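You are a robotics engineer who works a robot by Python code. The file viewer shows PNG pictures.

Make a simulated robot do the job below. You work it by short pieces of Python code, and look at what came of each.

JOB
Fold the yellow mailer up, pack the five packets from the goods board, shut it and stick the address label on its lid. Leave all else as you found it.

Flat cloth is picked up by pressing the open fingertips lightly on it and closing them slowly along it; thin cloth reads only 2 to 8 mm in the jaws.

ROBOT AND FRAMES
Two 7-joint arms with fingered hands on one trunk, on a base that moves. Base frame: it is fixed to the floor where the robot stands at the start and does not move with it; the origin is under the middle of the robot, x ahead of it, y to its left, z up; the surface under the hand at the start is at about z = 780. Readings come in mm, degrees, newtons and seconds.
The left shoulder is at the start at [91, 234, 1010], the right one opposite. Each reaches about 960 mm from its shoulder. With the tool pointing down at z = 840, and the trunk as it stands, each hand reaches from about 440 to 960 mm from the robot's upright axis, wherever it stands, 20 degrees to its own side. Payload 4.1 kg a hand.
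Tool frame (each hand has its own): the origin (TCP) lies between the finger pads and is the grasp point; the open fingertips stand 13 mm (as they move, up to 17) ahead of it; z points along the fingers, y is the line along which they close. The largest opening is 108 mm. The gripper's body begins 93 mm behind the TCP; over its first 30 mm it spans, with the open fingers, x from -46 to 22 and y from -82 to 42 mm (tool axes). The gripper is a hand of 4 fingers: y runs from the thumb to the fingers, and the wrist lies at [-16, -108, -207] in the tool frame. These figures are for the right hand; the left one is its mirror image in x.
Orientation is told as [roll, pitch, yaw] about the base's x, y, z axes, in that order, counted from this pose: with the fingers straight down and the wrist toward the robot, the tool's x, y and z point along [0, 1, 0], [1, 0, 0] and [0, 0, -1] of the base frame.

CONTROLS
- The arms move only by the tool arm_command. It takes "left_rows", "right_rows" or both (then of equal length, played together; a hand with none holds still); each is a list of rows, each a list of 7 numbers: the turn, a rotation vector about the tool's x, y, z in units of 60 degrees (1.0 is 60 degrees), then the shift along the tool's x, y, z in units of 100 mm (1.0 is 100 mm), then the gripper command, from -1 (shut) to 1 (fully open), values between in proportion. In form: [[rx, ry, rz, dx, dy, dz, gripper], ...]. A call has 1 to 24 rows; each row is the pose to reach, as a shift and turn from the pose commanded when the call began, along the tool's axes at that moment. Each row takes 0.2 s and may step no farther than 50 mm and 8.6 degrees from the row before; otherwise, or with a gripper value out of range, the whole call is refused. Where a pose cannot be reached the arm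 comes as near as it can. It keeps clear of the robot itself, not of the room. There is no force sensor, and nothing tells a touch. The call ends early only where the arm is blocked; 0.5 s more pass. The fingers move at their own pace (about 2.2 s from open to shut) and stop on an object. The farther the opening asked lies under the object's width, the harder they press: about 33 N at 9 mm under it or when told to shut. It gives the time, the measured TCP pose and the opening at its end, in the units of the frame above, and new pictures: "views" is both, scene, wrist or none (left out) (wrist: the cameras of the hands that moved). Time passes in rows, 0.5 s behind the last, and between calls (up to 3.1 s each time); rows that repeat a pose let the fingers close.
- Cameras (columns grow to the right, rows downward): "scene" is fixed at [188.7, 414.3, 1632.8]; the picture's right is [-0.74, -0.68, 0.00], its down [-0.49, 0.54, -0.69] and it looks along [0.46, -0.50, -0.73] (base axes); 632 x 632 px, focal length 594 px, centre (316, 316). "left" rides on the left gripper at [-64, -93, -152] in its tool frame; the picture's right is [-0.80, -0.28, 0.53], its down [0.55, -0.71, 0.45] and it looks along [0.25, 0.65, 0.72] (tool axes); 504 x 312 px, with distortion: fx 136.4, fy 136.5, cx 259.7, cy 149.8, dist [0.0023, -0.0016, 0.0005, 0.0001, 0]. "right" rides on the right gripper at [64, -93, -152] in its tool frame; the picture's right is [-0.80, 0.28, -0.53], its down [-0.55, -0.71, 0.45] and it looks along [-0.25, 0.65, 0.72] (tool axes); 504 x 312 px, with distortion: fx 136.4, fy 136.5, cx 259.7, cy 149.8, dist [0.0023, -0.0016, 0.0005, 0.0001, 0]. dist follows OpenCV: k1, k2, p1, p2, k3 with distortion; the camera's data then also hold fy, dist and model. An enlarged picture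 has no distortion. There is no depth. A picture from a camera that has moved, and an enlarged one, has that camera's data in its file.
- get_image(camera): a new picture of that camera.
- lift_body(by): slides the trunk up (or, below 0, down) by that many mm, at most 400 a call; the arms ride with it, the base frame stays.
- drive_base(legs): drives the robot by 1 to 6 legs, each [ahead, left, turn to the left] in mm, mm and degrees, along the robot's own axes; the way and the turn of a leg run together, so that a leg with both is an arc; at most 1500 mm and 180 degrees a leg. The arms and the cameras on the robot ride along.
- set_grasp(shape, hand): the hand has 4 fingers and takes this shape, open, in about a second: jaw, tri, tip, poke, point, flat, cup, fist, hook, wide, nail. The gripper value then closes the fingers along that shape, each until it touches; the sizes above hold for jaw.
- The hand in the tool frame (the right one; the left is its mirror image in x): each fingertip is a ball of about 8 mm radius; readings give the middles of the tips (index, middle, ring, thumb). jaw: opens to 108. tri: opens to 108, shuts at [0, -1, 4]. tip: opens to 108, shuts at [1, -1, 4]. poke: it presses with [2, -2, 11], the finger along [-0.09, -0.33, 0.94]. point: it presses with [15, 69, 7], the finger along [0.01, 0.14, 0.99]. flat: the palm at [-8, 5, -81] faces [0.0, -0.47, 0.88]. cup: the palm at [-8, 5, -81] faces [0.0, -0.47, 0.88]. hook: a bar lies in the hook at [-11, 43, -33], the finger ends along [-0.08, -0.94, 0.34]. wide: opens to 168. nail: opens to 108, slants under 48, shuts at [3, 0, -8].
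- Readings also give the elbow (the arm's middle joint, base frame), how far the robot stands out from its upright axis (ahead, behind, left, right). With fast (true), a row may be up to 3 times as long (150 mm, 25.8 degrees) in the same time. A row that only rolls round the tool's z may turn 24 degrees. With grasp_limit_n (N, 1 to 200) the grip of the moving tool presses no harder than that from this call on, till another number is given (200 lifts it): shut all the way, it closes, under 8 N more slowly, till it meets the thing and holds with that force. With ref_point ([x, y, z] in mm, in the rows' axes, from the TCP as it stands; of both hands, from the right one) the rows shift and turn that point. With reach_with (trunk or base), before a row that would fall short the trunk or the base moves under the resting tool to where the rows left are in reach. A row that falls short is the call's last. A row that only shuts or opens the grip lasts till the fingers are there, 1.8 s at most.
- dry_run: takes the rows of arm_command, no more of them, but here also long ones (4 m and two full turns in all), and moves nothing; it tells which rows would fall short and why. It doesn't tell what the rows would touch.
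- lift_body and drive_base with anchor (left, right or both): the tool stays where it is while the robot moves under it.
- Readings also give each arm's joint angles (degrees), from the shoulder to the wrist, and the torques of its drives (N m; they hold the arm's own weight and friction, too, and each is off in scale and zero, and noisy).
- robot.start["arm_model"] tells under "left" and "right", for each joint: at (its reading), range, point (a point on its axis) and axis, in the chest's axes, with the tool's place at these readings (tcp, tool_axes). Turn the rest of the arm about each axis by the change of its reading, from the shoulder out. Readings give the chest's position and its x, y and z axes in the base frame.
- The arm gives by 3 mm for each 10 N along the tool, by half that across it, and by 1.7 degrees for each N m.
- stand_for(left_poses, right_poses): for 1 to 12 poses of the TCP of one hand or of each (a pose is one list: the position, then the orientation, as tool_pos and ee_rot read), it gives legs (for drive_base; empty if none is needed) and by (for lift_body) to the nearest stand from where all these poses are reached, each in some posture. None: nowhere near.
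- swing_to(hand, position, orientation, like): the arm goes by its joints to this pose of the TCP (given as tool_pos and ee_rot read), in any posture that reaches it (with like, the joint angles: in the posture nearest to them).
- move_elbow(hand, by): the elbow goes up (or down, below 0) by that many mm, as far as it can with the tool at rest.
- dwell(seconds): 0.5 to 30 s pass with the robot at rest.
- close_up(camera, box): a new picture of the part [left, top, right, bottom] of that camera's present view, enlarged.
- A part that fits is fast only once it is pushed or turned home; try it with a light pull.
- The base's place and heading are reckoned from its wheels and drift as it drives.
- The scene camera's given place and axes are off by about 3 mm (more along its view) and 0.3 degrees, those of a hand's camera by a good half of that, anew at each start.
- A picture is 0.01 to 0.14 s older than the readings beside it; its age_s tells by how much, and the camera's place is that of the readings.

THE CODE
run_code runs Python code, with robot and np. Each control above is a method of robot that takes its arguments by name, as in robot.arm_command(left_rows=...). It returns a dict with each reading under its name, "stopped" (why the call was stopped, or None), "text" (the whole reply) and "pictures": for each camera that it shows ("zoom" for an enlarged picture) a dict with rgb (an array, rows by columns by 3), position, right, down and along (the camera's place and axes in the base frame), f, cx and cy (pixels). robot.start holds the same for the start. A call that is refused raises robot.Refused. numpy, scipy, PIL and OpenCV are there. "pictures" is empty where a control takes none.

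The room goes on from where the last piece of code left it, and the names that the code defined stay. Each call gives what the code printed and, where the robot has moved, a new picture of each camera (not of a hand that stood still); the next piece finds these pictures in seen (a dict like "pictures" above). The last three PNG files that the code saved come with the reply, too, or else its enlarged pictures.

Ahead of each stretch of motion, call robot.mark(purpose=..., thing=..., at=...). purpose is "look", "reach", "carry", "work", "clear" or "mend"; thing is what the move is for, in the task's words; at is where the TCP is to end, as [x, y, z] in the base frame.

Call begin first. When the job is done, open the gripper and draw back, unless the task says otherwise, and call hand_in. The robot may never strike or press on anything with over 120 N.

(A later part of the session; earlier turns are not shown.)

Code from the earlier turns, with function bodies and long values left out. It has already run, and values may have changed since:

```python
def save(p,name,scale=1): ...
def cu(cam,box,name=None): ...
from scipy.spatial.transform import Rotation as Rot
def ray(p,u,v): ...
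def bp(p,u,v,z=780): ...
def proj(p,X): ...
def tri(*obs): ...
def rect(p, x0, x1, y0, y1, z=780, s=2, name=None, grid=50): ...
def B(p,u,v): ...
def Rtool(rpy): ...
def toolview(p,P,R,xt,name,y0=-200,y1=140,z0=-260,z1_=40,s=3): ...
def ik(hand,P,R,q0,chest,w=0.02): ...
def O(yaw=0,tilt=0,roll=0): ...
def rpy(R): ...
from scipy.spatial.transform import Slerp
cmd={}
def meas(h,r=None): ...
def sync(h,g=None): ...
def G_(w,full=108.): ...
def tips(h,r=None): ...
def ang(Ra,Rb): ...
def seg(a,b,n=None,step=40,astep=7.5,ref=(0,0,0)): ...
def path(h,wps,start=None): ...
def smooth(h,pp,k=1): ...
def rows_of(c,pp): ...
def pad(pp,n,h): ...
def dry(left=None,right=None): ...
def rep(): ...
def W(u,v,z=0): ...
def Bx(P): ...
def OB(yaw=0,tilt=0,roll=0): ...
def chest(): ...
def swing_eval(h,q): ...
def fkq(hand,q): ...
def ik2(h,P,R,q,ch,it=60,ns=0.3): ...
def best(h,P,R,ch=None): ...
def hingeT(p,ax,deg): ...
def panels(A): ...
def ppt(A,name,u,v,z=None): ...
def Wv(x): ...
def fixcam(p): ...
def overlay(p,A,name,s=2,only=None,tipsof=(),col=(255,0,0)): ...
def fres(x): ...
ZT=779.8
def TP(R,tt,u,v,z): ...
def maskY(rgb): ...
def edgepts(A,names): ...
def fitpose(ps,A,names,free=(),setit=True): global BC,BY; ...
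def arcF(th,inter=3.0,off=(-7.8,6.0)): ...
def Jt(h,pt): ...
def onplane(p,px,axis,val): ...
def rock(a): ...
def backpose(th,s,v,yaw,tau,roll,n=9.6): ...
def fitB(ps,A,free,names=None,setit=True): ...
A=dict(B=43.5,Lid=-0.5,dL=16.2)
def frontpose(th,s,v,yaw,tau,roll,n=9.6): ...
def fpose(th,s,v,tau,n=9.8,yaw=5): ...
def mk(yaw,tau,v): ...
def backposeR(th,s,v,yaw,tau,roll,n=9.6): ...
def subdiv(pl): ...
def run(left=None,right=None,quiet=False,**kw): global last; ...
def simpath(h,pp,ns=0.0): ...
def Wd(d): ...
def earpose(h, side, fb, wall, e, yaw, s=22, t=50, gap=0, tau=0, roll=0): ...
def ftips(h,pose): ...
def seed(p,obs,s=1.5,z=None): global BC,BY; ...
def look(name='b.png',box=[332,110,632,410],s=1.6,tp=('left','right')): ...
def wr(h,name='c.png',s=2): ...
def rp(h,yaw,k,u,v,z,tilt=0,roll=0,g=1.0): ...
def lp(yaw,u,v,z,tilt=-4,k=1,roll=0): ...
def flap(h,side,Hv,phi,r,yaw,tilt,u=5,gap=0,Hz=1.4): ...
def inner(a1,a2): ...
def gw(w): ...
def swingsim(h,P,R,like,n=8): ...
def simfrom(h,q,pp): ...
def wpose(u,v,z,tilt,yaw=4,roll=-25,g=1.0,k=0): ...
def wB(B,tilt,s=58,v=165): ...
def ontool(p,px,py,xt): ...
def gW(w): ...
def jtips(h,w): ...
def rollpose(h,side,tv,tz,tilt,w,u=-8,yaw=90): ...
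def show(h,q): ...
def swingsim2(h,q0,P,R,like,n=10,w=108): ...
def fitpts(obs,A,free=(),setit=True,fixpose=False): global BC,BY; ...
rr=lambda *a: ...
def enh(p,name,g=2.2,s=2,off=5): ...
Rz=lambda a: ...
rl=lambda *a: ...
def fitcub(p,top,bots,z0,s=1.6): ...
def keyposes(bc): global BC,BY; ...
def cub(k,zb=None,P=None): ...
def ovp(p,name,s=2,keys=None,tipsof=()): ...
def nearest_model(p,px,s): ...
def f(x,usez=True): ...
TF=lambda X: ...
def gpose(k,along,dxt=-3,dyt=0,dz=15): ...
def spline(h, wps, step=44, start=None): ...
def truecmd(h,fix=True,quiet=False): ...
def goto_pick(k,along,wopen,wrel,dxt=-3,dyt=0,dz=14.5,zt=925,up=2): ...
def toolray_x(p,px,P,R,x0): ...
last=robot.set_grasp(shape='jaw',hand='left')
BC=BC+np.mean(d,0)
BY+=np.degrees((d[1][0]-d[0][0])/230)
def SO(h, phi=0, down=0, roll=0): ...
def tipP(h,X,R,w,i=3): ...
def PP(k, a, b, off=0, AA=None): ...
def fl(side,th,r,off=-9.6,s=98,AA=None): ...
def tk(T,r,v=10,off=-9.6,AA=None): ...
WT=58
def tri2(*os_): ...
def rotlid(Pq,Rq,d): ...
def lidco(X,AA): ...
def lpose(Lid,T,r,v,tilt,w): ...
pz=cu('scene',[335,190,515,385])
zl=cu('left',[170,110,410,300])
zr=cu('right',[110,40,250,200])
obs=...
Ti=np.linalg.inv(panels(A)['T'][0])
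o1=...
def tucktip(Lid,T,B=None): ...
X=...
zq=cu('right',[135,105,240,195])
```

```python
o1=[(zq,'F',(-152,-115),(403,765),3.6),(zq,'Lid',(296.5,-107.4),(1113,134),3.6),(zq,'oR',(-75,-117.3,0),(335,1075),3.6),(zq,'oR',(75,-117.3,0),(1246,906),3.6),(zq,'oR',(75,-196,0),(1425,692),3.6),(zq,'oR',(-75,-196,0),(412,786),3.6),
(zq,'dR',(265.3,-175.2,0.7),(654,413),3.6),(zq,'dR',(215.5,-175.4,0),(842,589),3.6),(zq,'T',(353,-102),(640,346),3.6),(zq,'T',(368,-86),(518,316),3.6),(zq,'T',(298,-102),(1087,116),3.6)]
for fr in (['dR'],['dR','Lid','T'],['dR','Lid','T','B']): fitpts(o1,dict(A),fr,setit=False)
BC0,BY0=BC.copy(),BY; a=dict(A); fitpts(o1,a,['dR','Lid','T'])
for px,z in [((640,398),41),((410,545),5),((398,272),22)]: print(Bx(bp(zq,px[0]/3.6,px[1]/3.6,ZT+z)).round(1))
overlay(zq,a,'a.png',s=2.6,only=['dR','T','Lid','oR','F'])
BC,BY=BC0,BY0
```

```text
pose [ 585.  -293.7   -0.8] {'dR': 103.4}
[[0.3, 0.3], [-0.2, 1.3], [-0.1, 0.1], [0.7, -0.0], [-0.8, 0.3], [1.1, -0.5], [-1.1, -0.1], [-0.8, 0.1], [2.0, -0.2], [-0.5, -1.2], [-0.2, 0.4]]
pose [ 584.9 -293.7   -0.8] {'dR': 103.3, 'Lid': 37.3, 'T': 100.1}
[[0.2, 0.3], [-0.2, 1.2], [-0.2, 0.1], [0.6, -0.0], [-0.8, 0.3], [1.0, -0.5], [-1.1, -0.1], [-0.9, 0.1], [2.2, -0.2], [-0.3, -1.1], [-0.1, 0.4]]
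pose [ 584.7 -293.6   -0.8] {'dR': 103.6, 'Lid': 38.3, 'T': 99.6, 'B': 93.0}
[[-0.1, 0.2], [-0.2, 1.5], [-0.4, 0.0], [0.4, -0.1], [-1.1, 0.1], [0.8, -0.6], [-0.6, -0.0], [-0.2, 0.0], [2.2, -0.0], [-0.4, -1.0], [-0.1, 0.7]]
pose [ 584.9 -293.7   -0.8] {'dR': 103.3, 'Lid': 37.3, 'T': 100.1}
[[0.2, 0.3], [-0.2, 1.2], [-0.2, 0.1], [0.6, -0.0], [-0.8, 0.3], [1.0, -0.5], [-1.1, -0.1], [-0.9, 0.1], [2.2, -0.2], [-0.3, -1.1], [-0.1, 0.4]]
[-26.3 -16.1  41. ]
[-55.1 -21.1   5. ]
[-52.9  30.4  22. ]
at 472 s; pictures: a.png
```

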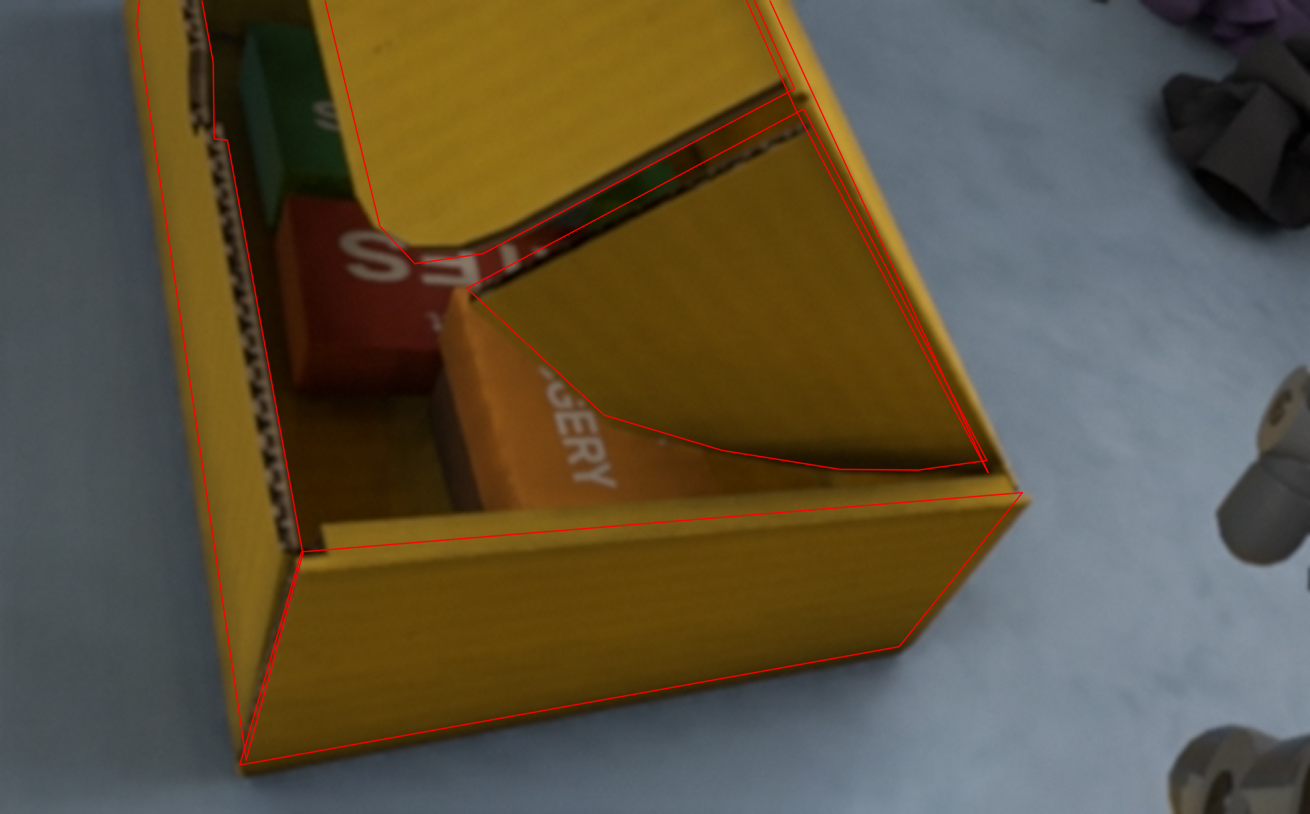

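```python
A['dR']=103
def HS(yaw=0,down=10,roll=0):
    z=np.array([1.,0,0]); y=np.array([0,-1.,0]); R=np.column_stack([np.cross(y,z),y,z])
    return Rot.from_euler('z',BY+yaw,degrees=True).as_matrix()@Rot.from_euler('y',down,degrees=True).as_matrix()@Rot.from_euler('x',roll,degrees=True).as_matrix()@R
Xin=fl(-1,103,57,off=13.5,s=86); Xout=fl(-1,87,57,off=9.4,s=86); print(Xin,Xout,PP('T',368,-80),PP('dR',265.3,-175.2),PP('dR',215.5,-175.4))
for yw,dn,ro in ((0,10,0),(15,10,0),(15,10,-25),(15,10,25),(25,10,-40)):
    RH=HS(yw,dn,ro); Pin=tipP('right',Wv(Xin),RH,100); Ppre=Pin-RH[:,2]*62
    Rp=spline('right',[(W(-60,-225,150),Slerp([0,1],Rot.from_matrix([cmd['right'][1],RH]))(0.55).as_matrix(),gw(70),30),(Ppre+Wd([-10,-30,5]),RH,gw(100),15),(Ppre,RH,None,12),(Pin,RH,None)])
    s_=simpath('right',Rp); print(yw,dn,ro,len(Rp),round(ang(RH,cmd['right'][1])),s_[-1],s_[:,7].max(),Bx(Pin+jtips('right',100)@RH.T).round(0).tolist(),Bx(Pin+RH@[-16,-108,-207]).round(0))
```

```text
[-25.8 -80.3 109.3] [-29.5 -99.9 106.1] [-69.1 -80.  131.7] [-54.1 -90.8 119.6] [-21.6 -90.8  81.9]
0 10 0 21 137 [  18.   16.  -37.  110.  -56.  -91.  152.    0.  145. -530.  758.] 0.0 [[-22.0, -195.0, 124.0], [-25.0, -196.0, 106.0], [-32.0, -196.0, 89.0], [-26.0, -80.0, 109.0]] [-234.  -30.  136.]
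15 10 0 20 126 [  12.   19.  -31.  115.  -48.  -72.  146.    0.  113. -553.  753.] 0.0 [[8.0, -190.0, 124.0], [5.0, -192.0, 106.0], [-2.0, -193.0, 89.0], [-26.0, -80.0, 109.0]] [-240.  -86.  136.]
15 10 -25 17 107 [   8.   13.  -23.  111.  -63.  -51.  130.    0.   84. -521.  738.] 0.0 [[11.0, -172.0, 171.0], [11.0, -180.0, 154.0], [6.0, -189.0, 139.0], [-26.0, -80.0, 109.0]] [-241.  -95.  116.]
15 10 25 22 146 [  17.   25.  -37.  119.  -30.  -87.  167.    0.  142. -584.  775.] 0.0 [[-2.0, -189.0, 75.0], [-6.0, -182.0, 58.0], [-15.0, -176.0, 42.0], [-26.0, -80.0, 109.0]] [-236.  -85.  158.]
25 10 -40 15 91 [   4.    0.   -8.  111.  -51.  -18.   98.    0.   60. -445.  726.] 0.0 [[22.0, -144.0, 194.0], [25.0, -157.0, 179.0], [24.0, -170.0, 167.0], [-26.0, -80.0, 109.0]] [-233. -141.  107.]
at 472 s; pictures: none, as the robot has not moved
```

```python
WP=96
Xin=fl(-1,103,58,off=14,s=78); Xout=fl(-1,88,58,off=9.4,s=78); print(Xin,Xout)
def thumbshaft(h,P,R,w):
    t=jtips(h,w)[3]; sx=1 if h=='right' else -1
    return P+np.array([t,[t[0],t[1]+2,-17],[t[0]*0.7,t[1]*0.82,-45],[0,-30,-80]])@R.T
for yw,dn,ro in ((22,5,-45),(22,5,-60),(22,5,-75)):
    RH=HS(yw,dn,ro); Pin=tipP('right',Wv(Xin),RH,WP); Ppre=Pin-RH[:,2]*66
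    S_=Slerp([0,1],Rot.from_matrix([cmd['right'][1],RH]))
    Rp=spline('right',[(W(-60,-200,165),S_(0.6).as_matrix(),gw(80),30),(Ppre+Wd([-4,-22,0]),RH,gw(WP),15),(Ppre,RH,None,12),(Pin,RH,None)])
    s_=simpath('right',Rp); print(yw,dn,ro,len(Rp),round(ang(RH,cmd['right'][1])),s_[-1],s_[:,7].max()); print('  tips',Bx(Pin+jtips('right',WP)@RH.T).round(0).tolist(),'shaft',Bx(thumbshaft('right',Pin,RH,WP)).round(0).tolist(),'wr',Bx(Pin+RH@[-16,-108,-207]).round(0),'cam',Bx(Pin+RH@[64,-93,-152]).round(0))
print(Bx(tips('left')).round(0), Bx(cmd['left'][0]+cmd['left'][1]@[-64,-93,-152]))
```

```text
[-21.2 -79.6 102.7] [-24.9 -98.9  99.5]
22 5 -45 15 92 [   4.  -16.    4.  107.  -55.    2.   87.    0.   55. -343.  740.] 0.0
  tips [[13.0, -139.0, 192.0], [17.0, -152.0, 178.0], [17.0, -166.0, 166.0], [-21.0, -80.0, 103.0]] shaft [[-21.0, -80.0, 103.0], [-39.0, -88.0, 106.0], [-62.0, -102.0, 115.0], [-90.0, -123.0, 132.0]] wr [-229. -131.   77.] cam [-190.  -66.  139.]
22 5 -60 14 84 [   4.  -12.    2.  106.  -48.    9.   71.    0.   55. -368.  734.] 0.0
  tips [[4.0, -115.0, 206.0], [10.0, -131.0, 197.0], [11.0, -147.0, 188.0], [-21.0, -80.0, 103.0]] shaft [[-21.0, -80.0, 103.0], [-39.0, -88.0, 106.0], [-63.0, -100.0, 116.0], [-93.0, -117.0, 135.0]] wr [-225. -143.   71.] cam [-193.  -64.  119.]
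22 5 -75 14 78 [   4.   -6.   -2.  106.  -43.   14.   58.    0.   56. -407.  728.] 0.0
  tips [[-6.0, -89.0, 213.0], [1.0, -106.0, 209.0], [3.0, -124.0, 205.0], [-21.0, -80.0, 103.0]] shaft [[-21.0, -80.0, 103.0], [-39.0, -87.0, 106.0], [-64.0, -98.0, 117.0], [-95.0, -110.0, 136.0]] wr [-220. -156.   68.] cam [-194.  -66.   98.]
[[ 17. -17. 156.]
 [ 16.   1. 157.]
 [ 15.  19. 160.]
 [-58. -10. 157.]] [-108.   -80.   308.5]
at 472 s; pictures: none, as the robot has not moved
```

```python
Xin=fl(-1,103,58,off=16,s=71); Xout=fl(-1,88,58,off=9.4,s=71); print(Xin,Xout)
RH=HS(12,5,-55); Pin=tipP('right',Wv(Xin),RH,WP); Ppre=Pin+Wd([-62,0,2])
S_=Slerp([0,1],Rot.from_matrix([cmd['right'][1],RH]))
Rp=spline('right',[(W(-55,-195,168),S_(0.62).as_matrix(),gw(85),30),(Ppre+Wd([-12,-22,2]),RH,gw(WP),15),(Ppre,RH,None)])
for a_ in Rp: print(Bx(a_[0]+jtips('right',(a_[2]+1)*54)@a_[1].T)[[0,2,3]].round(0).tolist(),Bx(a_[0]+a_[1]@[-16,-108,-207]).round(0),Bx(a_[0]+a_[1]@[64,-93,-152]).round(0))
print(Bx(thumbshaft('right',Pin,RH,WP)).round(0).tolist(),Bx(Pin+jtips('right',WP)@RH.T).round(0).tolist())
print(simpath('right',Rp)[::2]); t=dry(right=Rp+[[Pin,RH,gw(WP)]])
```

```text
[-16.3 -77.7  97.8] [-20.3 -98.9  94.2]
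[[19.0, -189.0, 189.0], [42.0, -218.0, 192.0], [-12.0, -229.0, 171.0]] [-116. -341.  337.] [-142. -258.  292.]
[[14.0, -186.0, 191.0], [35.0, -217.0, 193.0], [-23.0, -227.0, 165.0]] [-144. -341.  315.] [-162. -252.  276.]
[[8.0, -185.0, 194.0], [27.0, -217.0, 195.0], [-35.0, -223.0, 158.0]] [-171. -337.  292.] [-180. -245.  259.]
[[2.0, -184.0, 197.0], [18.0, -217.0, 196.0], [-46.0, -219.0, 151.0]] [-196. -331.  267.] [-196. -236.  243.]
[[-5.0, -184.0, 200.0], [9.0, -218.0, 198.0], [-56.0, -213.0, 143.0]] [-220. -322.  243.] [-211. -225.  226.]
[[-11.0, -184.0, 204.0], [-0.0, -219.0, 199.0], [-65.0, -206.0, 136.0]] [-241. -308.  217.] [-224. -212.  210.]
[[-18.0, -184.0, 207.0], [-9.0, -220.0, 200.0], [-72.0, -197.0, 128.0]] [-258. -291.  193.] [-234. -196.  195.]
[[-27.0, -183.0, 209.0], [-20.0, -218.0, 200.0], [-79.0, -184.0, 122.0]] [-273. -269.  168.] [-243. -176.  179.]
[[-37.0, -176.0, 209.0], [-32.0, -211.0, 197.0], [-84.0, -166.0, 116.0]] [-287. -240.  143.] [-251. -151.  165.]
[[-46.0, -168.0, 207.0], [-43.0, -202.0, 193.0], [-87.0, -146.0, 111.0]] [-295. -207.  119.] [-255. -123.  151.]
[[-56.0, -159.0, 205.0], [-54.0, -192.0, 188.0], [-89.0, -126.0, 106.0]] [-300. -171.   97.] [-256.  -93.  139.]
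[[-64.0, -155.0, 203.0], [-63.0, -186.0, 183.0], [-88.0, -110.0, 104.0]] [-301. -138.   79.] [-255.  -68.  129.]
[[-64.0, -137.0, 200.0], [-63.0, -168.0, 179.0], [-84.0, -89.0, 101.0]] [-297. -112.   71.] [-250.  -44.  124.]
[[-58.0, -126.0, 199.0], [-57.0, -157.0, 178.0], [-78.0, -78.0, 100.0]] [-291. -101.   70.] [-244.  -32.  123.]
[[-16.0, -78.0, 98.0], [-35.0, -83.0, 101.0], [-61.0, -91.0, 111.0], [-93.0, -104.0, 129.0]] [[4.0, -126.0, 197.0], [7.0, -141.0, 186.0], [5.0, -157.0, 176.0], [-16.0, -78.0, 98.0]]
[[  86.   87. -106.  103.  -15.   12.  110.    0.  178. -782. 1211.]
 [  46.   88.  -64.  114.  -10.   -4.  101.    0.  131. -811. 1127.]
 [  17.   77.  -35.  119.  -22.  -14.  105.    0.   91. -813. 1023.]
 [   5.   61.  -23.  121.  -34.  -22.  105.    0.   56. -775.  912.]
 [  -1.   40.  -17.  122.  -50.  -24.  106.    0.   25. -685.  804.]
 [  -5.   10.   -8.  118.  -80.  -13.  117.    0.   -8. -514.  727.]
 [  -6.    6.  -10.  114. -108.  -22.  144.    0.   -8. -484.  723.]]
every row is in reach
right fingertips at the last pose, as now bent (base frame): [[583.0, -404.0, 950.0], [585.0, -419.0, 939.0], [584.0, -434.0, 931.0], [575.0, -387.0, 908.0]]
at 472 s; pictures: scene
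```

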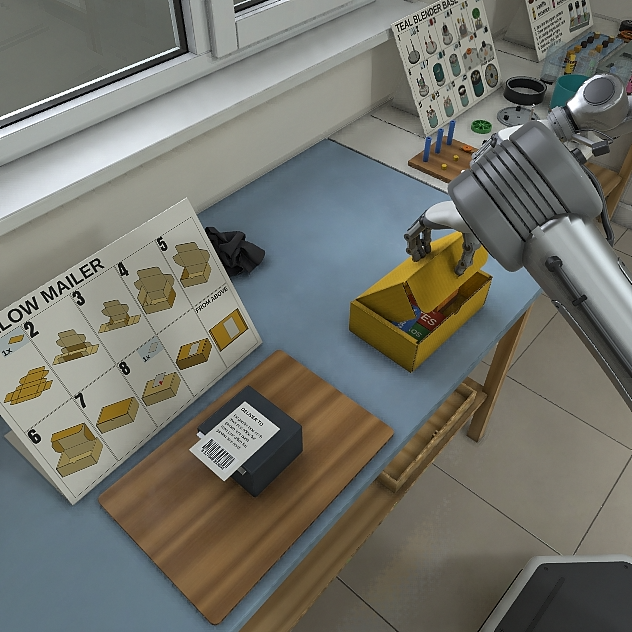

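```python
robot.mark(purpose='mend',thing='right dust flap of the mailer',at=Pin.round(0).tolist())
run(right=Rp)
pz=cu('scene',[335,190,535,385]); overlay(pz,A,'a.png',s=1.6,tipsof=['left','right'])
zr=cu('right',[150,110,370,290]); overlay(zr,A,'b.png',s=2.4,tipsof=['left','right'],only=['dR','T','F'])
zl=cu('left',[250,110,450,280]); overlay(zl,A,'c.png',s=2.4,tipsof=['left','right'],only=['dR','T','F'])
```

```text
t 475.2
  left [ 565.4 -307.8  940. ] [0.1 0.2 2.5] err [-2.4 -0.8  3.7] 0.2 w 58.0 q [ 121.   24. -115.  104.   73.  -55.  116.] elb [ 346.  -18. 1322.]
     tips tool [[-8.2, 37.3, 3.9], [9.2, 36.1, 3.8], [28.6, 37.3, 0.3], [3.8, -37.1, 3.0]]
  right [ 513.6 -396.5  929.5] [ 81.7 -54.7 -72.1] err [-0.9  2.9  0.7] 0.2 w 98.9 q [  -1.   14.  -19.  112. -100.  -33.  139.] elb [  13. -527.  733.]
     tips tool [[8.3, 55.4, 4.9], [-9.2, 55.9, 4.0], [-27.7, 55.9, 1.0], [-7.4, -55.7, 3.5]]
at 475 s; pictures: scene, right, a.png, b.png, c.png
```

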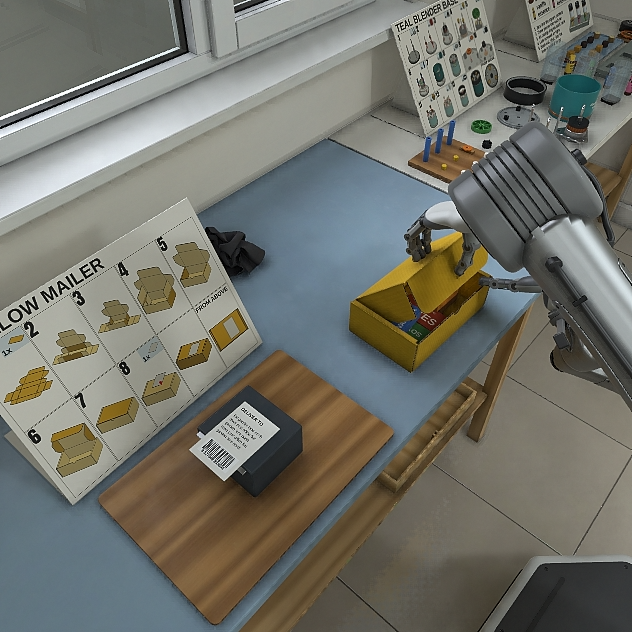

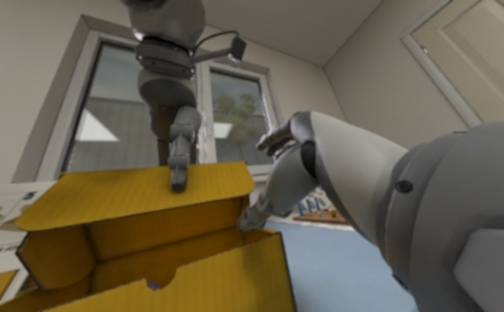

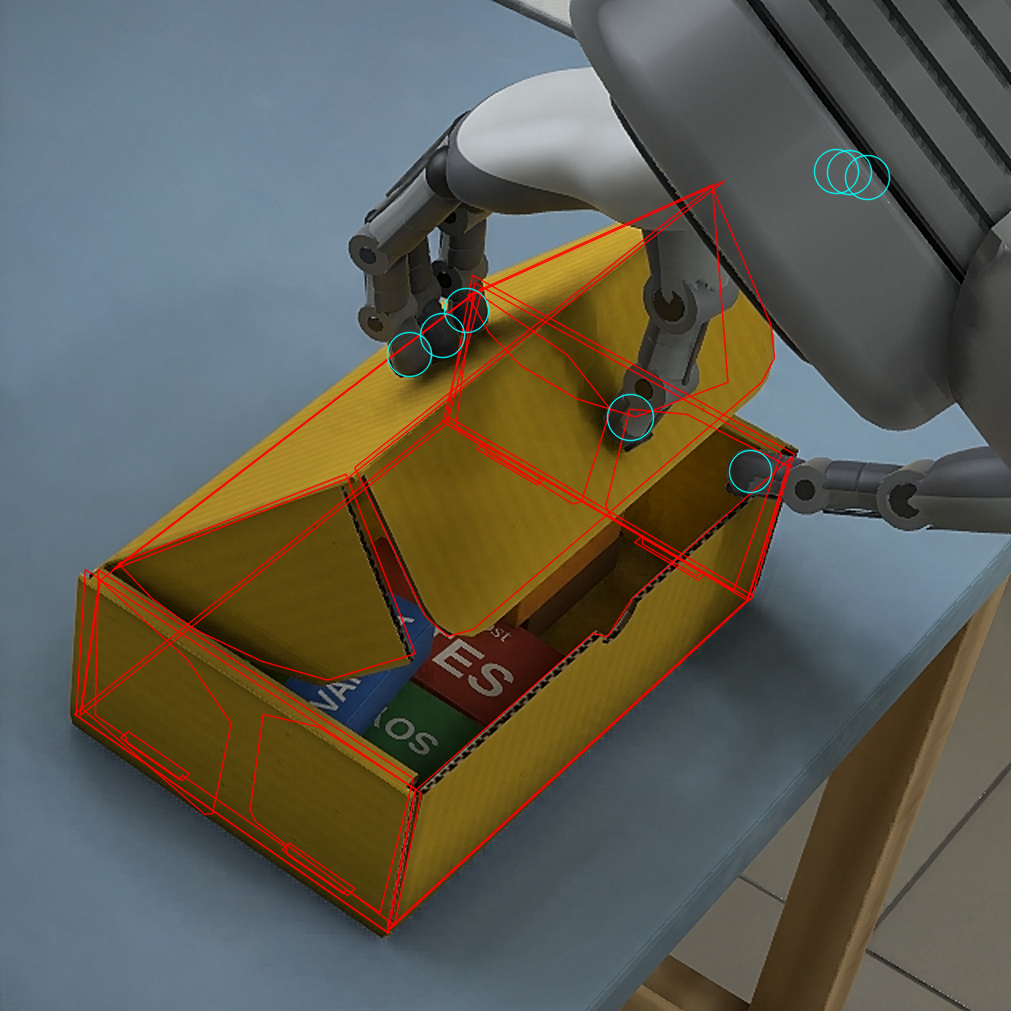

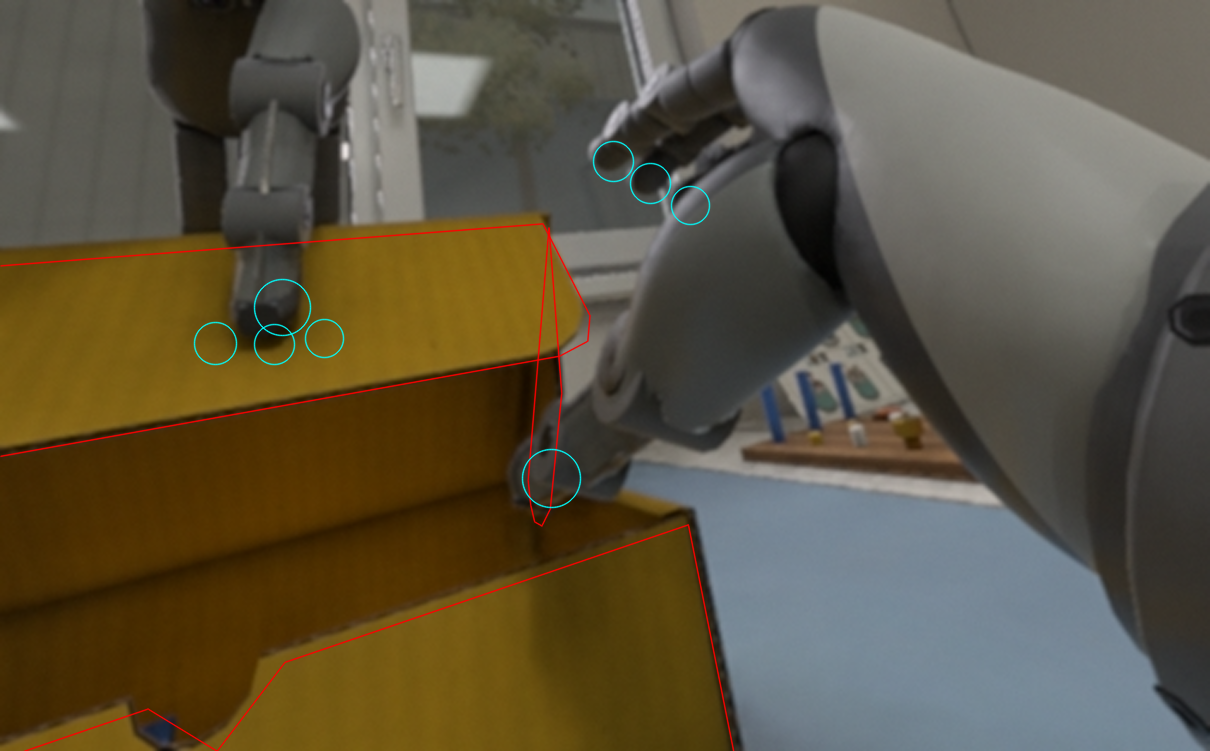

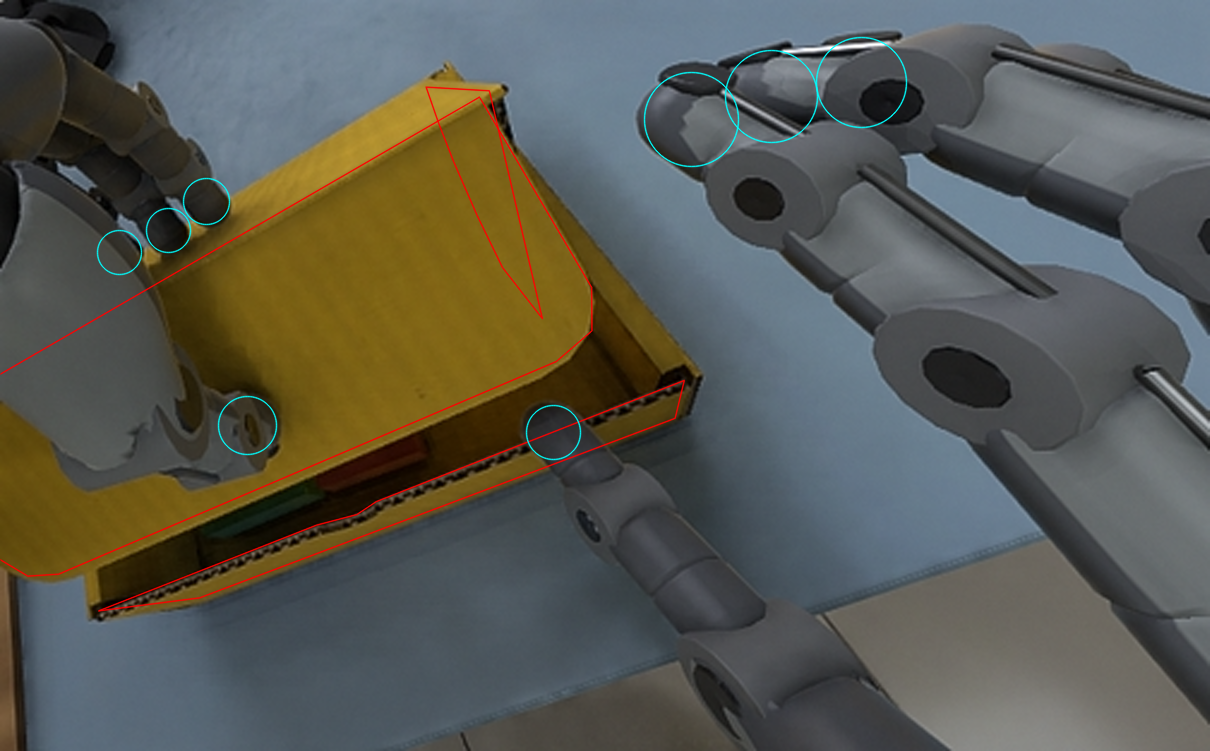

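```python
g=gw(WP); Pout=tipP('right',Wv(Xout+[0,-1,2]),RH,WP)
Rp=path('right',[(Pin,RH,g,dict(n=3)),(Pin+(Pout-Pin)*0.55,RH,g,dict(n=1)),(Pout,RH,g,dict(n=2)),(Pout,RH,g,dict(n=1)),(Pin+(Pout-Pin)*0.3,RH,g,dict(n=3)),(Pin+Wd([-12,-1,0]),RH,g,dict(n=1)),(Pin+Wd([-72,-2,3]),RH,g,dict(n=2))])
t=dry(right=Rp); assert 'every row' in t
run(right=Rp)
pz=cu('scene',[335,190,535,385]); overlay(pz,A,'a.png',s=1.6,tipsof=['left','right'])
zr=cu('right',[190,140,330,260]); overlay(zr,A,'b.png',s=2.4,only=['dR','T','F']); enh(zr,'c.png',2,2.4)
```

```text
every row is in reach
right fingertips at the last pose, as now bent (base frame): [[518.0, -423.0, 980.0], [520.0, -439.0, 970.0], [519.0, -454.0, 960.0], [498.0, -375.0, 880.0]]
t 478.2
  left [ 564.8 -306.6  940.6] [0.  0.2 2.6] err [-3.   0.4  4.3] 0.2 w 57.2 q [ 121.   24. -115.  104.   73.  -55.  116.] elb [ 346.  -18. 1322.]
     tips tool [[-8.2, 37.3, 3.9], [9.6, 37.2, 4.9], [28.6, 37.3, 0.3], [3.8, -37.1, 3.0]]
  right [ 504.2 -398.7  932.1] [ 81.2 -54.6 -71.7] err [-0.3  2.6  2.3] 0.1 w 96.6 q [ -2.  14. -20. 113. -98. -34. 138.] elb [   3. -529.  733.]
     tips tool [[8.3, 55.4, 4.9], [-9.2, 55.9, 4.0], [-27.7, 55.9, 1.0], [-6.2, -55.7, 2.2]]
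at 478 s; pictures: scene, right, a.png, b.png, c.png
```

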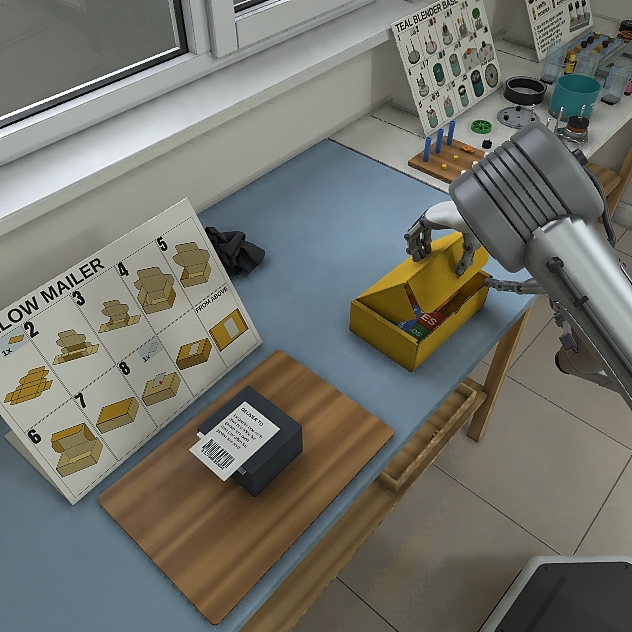

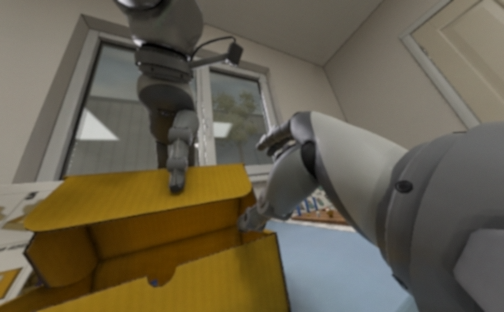

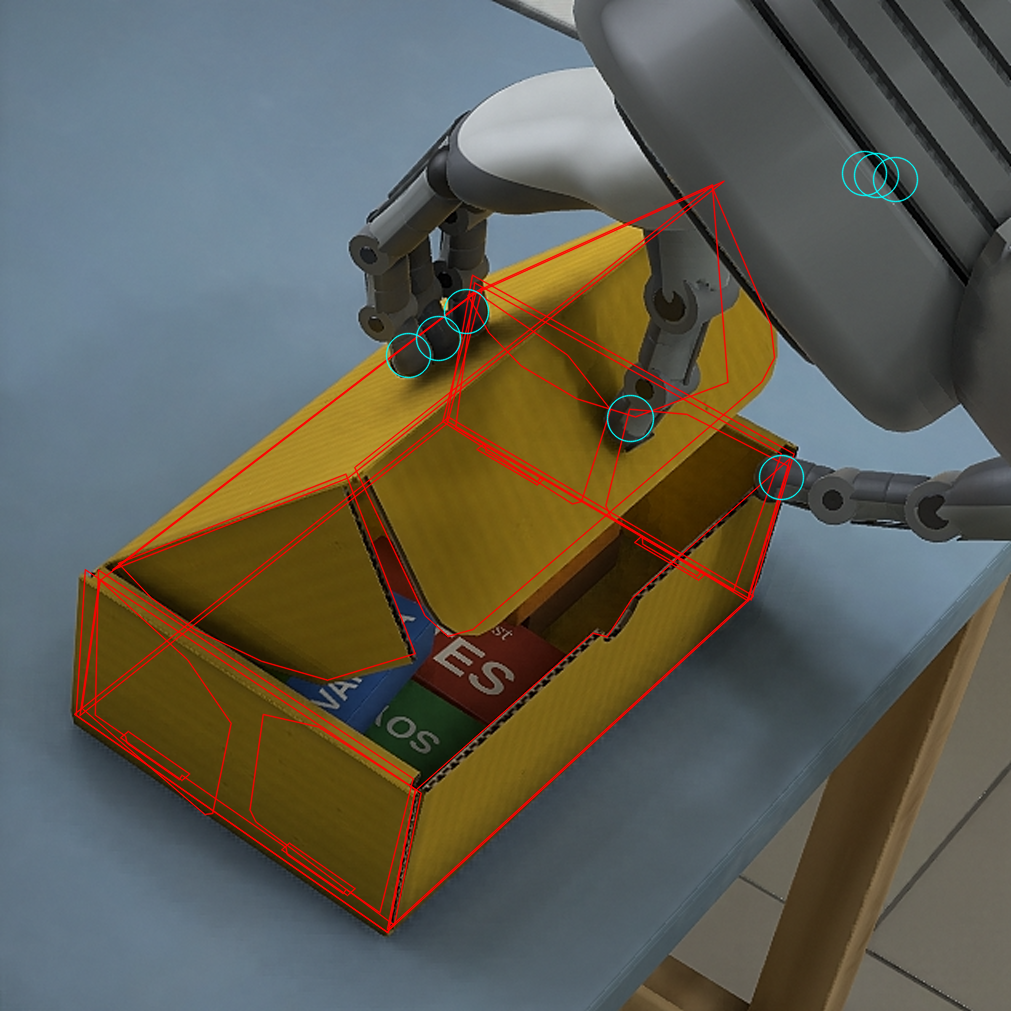

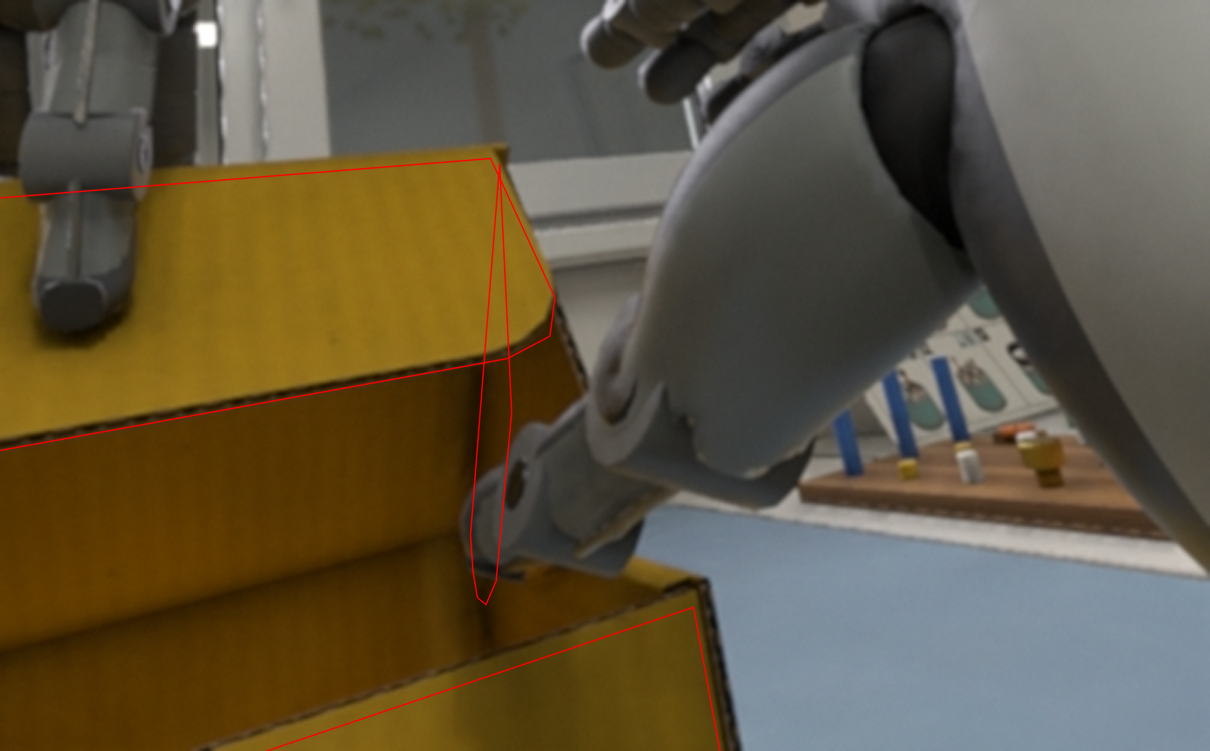

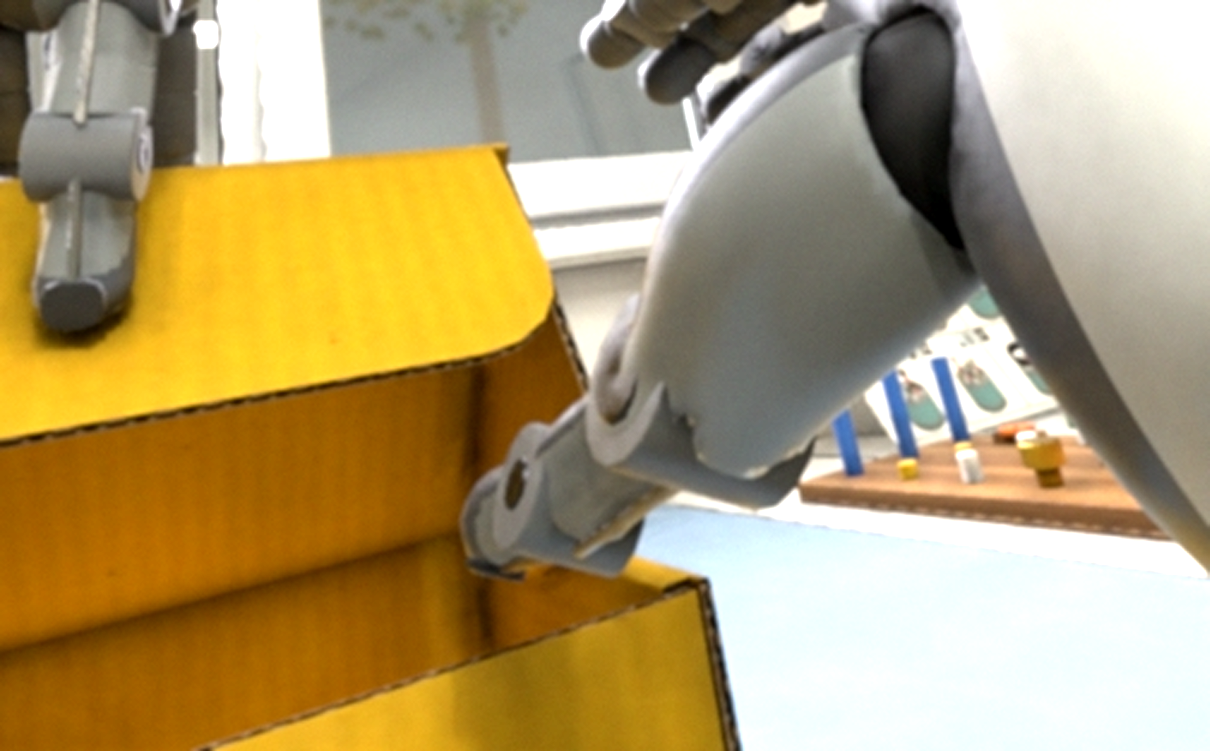

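```python
for th in (84,87,90,93,96):
    a=dict(A); a['dR']=th
    print(th,[ (proj(zr,Wv(PP('dR',293-0.406*w_-3*(1-w_/69),-106.3-w_,0,a)))*2.4).round(0).tolist() for w_ in (40,55,69)])
print('F corner',proj(zr,Wv(PP('F',-152,-115)))*2.4,'lid corner',proj(zr,Wv(PP('Lid',296.5,-107.4)))*2.4)
```

```text
84 [[561.0, 291.0], [586.0, 343.0], [612.0, 397.0]]
87 [[553.0, 292.0], [576.0, 346.0], [599.0, 401.0]]
90 [[546.0, 294.0], [565.0, 348.0], [584.0, 405.0]]
93 [[538.0, 295.0], [553.0, 350.0], [570.0, 407.0]]
96 [[530.0, 295.0], [542.0, 351.0], [554.0, 410.0]]
F corner [696.3 608. ] lid corner [508.4 151.5]
at 478 s; pictures: none, as the robot has not moved
```

```python
A['dR']=90
from scipy.optimize import brentq
TLt=np.array(last['left_fingertips'],float)
def lclose(al,T,r,v=-10,fo=9.8,to=-8.0):
    a=dict(A); a['Lid']=al+90-A['B']; a['T']=T
    def mk(t):
        R_=OB(2,t); return Wv(tk(T,r,v,off=to,AA=a))-R_@TLt[3],R_
    def f(t):
        P_,R_=mk(t); return lidco(P_+TLt[:2]@R_.T,a)[:,2].mean()-fo
    t=brentq(f,-35,60); P_,R_=mk(t)
    return P_,R_,t,lidco(P_+TLt[:3]@R_.T,a)[1,0],PP('T',368,0,-1.4,a),a
err=meas('left')[0]-cmd['left'][0]; print(err)
for k in [(41,100,45),(44,103,44),(48,106,43),(52,109,42),(56,111,41),(60,111,40),(64,110,39),(67,107,36)]:
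    P_,R_,t_,sf,tp_,a=lclose(*k); print(k,Bx(P_).round(1),round(t_,1),round(sf),tp_.round(1),Bx(P_+R_@TLt[3]).round(0))
print(Bx(meas('left')[0]))
```

```text
[-3.   0.4  4.3]
(41, 100, 45) [-21.2 -12.5 160.5] 0.3 94 [-70.    0.  132.6] [-58. -10. 157.]
(44, 103, 44) [-23.  -12.5 154. ] 2.1 91 [-69.6   0.  123. ] [-60. -10. 150.]
(48, 106, 43) [-25.6 -12.5 145.9] 4.9 87 [-69.    0.  111.3] [-62. -10. 140.]
(52, 109, 42) [-27.6 -12.5 138. ] 7.5 84 [-67.4   0.  100.1] [-64. -10. 130.]
(56, 111, 41) [-29.7 -12.5 130.6] 10.3 82 [-66.2   0.   89.8] [-66. -10. 121.]
(60, 111, 40) [-32.7 -12.6 123.9] 13.3 81 [-66.6   0.   80.3] [-68. -10. 112.]
(64, 110, 39) [-35.9 -12.6 117.3] 16.5 82 [-67.6   0.   70.9] [-71. -10. 104.]
(67, 107, 36) [-38.8 -12.6 113.6] 16.8 83 [-70.7   0.   64. ] [-74. -10. 100.]
[-22.  -10.1 160.8]
at 478 s; pictures: none, as the robot has not moved
```

```python
comp=np.array([3.2,2.2,-4.3])
Lp=[]
for k in [(44,103,44),(47,105.5,43),(50,108,42),(53,110,41.5),(56,111,41),(58,111,40.5)]:
    P_,R_,t_,sf,tp_,a=lclose(*k,v=-8); Lp.append([P_+comp*[1,0,1],R_,gw(WT)])
Rp=[[cmd['right'][0]+Wd([-14,-4,0]),RH,gw(WP)]]
t=dry(left=Lp,right=Rp); assert 'every row' in t
robot.mark(purpose='work',thing='lid and tuck flap of the mailer',at=W(-60,-10,96).round(0).tolist())
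run(left=Lp,right=Rp)
A.update(Lid=a['Lid'],T=111)
pz=cu('scene',[335,215,515,385]); overlay(pz,A,'a.png',s=1.8,only=['T','F','Lid'],tipsof=['left'])
zr=cu('right',[10,130,330,312]); overlay(zr,A,'b.png',s=2.4,only=['T','F'])
zl=cu('left',[170,110,410,280]); overlay(zl,A,'c.png',s=2.4,only=['T','F'])
```

```text
every row is in reach
left fingertips at the last pose, as now bent (base frame): [[596.0, -314.0, 907.0], [596.0, -296.0, 906.0], [594.0, -278.0, 911.0], [523.0, -303.0, 892.0]]
right fingertips at the last pose, as now bent (base frame): [[504.0, -426.0, 980.0], [505.0, -443.0, 970.0], [504.0, -458.0, 960.0], [483.0, -379.0, 880.0]]
t 480.7
  left [ 558.  -307.4  905.2] [  0.3 -12.    1. ] err [-0.8 -0.5  2.4] 0.4 w 58.6 q [ 118.   21. -120.  111.   51.  -62.  134.] elb [ 360.  -29. 1300.]
     tips tool [[-8.2, 37.3, 3.9], [9.3, 37.8, 4.1], [28.6, 37.3, 0.3], [4.2, -38.9, 3.2]]
  right [ 492.3 -404.7  930.1] [ 81.3 -54.7 -71.9] err [1.9 0.4 0.3] 0.1 w 96.6 q [ -4.  15. -20. 115. -99. -34. 139.] elb [  -8. -537.  734.]
     tips tool [[8.3, 55.4, 4.9], [-9.2, 55.9, 4.0], [-27.7, 55.9, 1.0], [-6.2, -55.7, 2.2]]
at 481 s; pictures: scene, right, left, a.png, b.png, c.png
```

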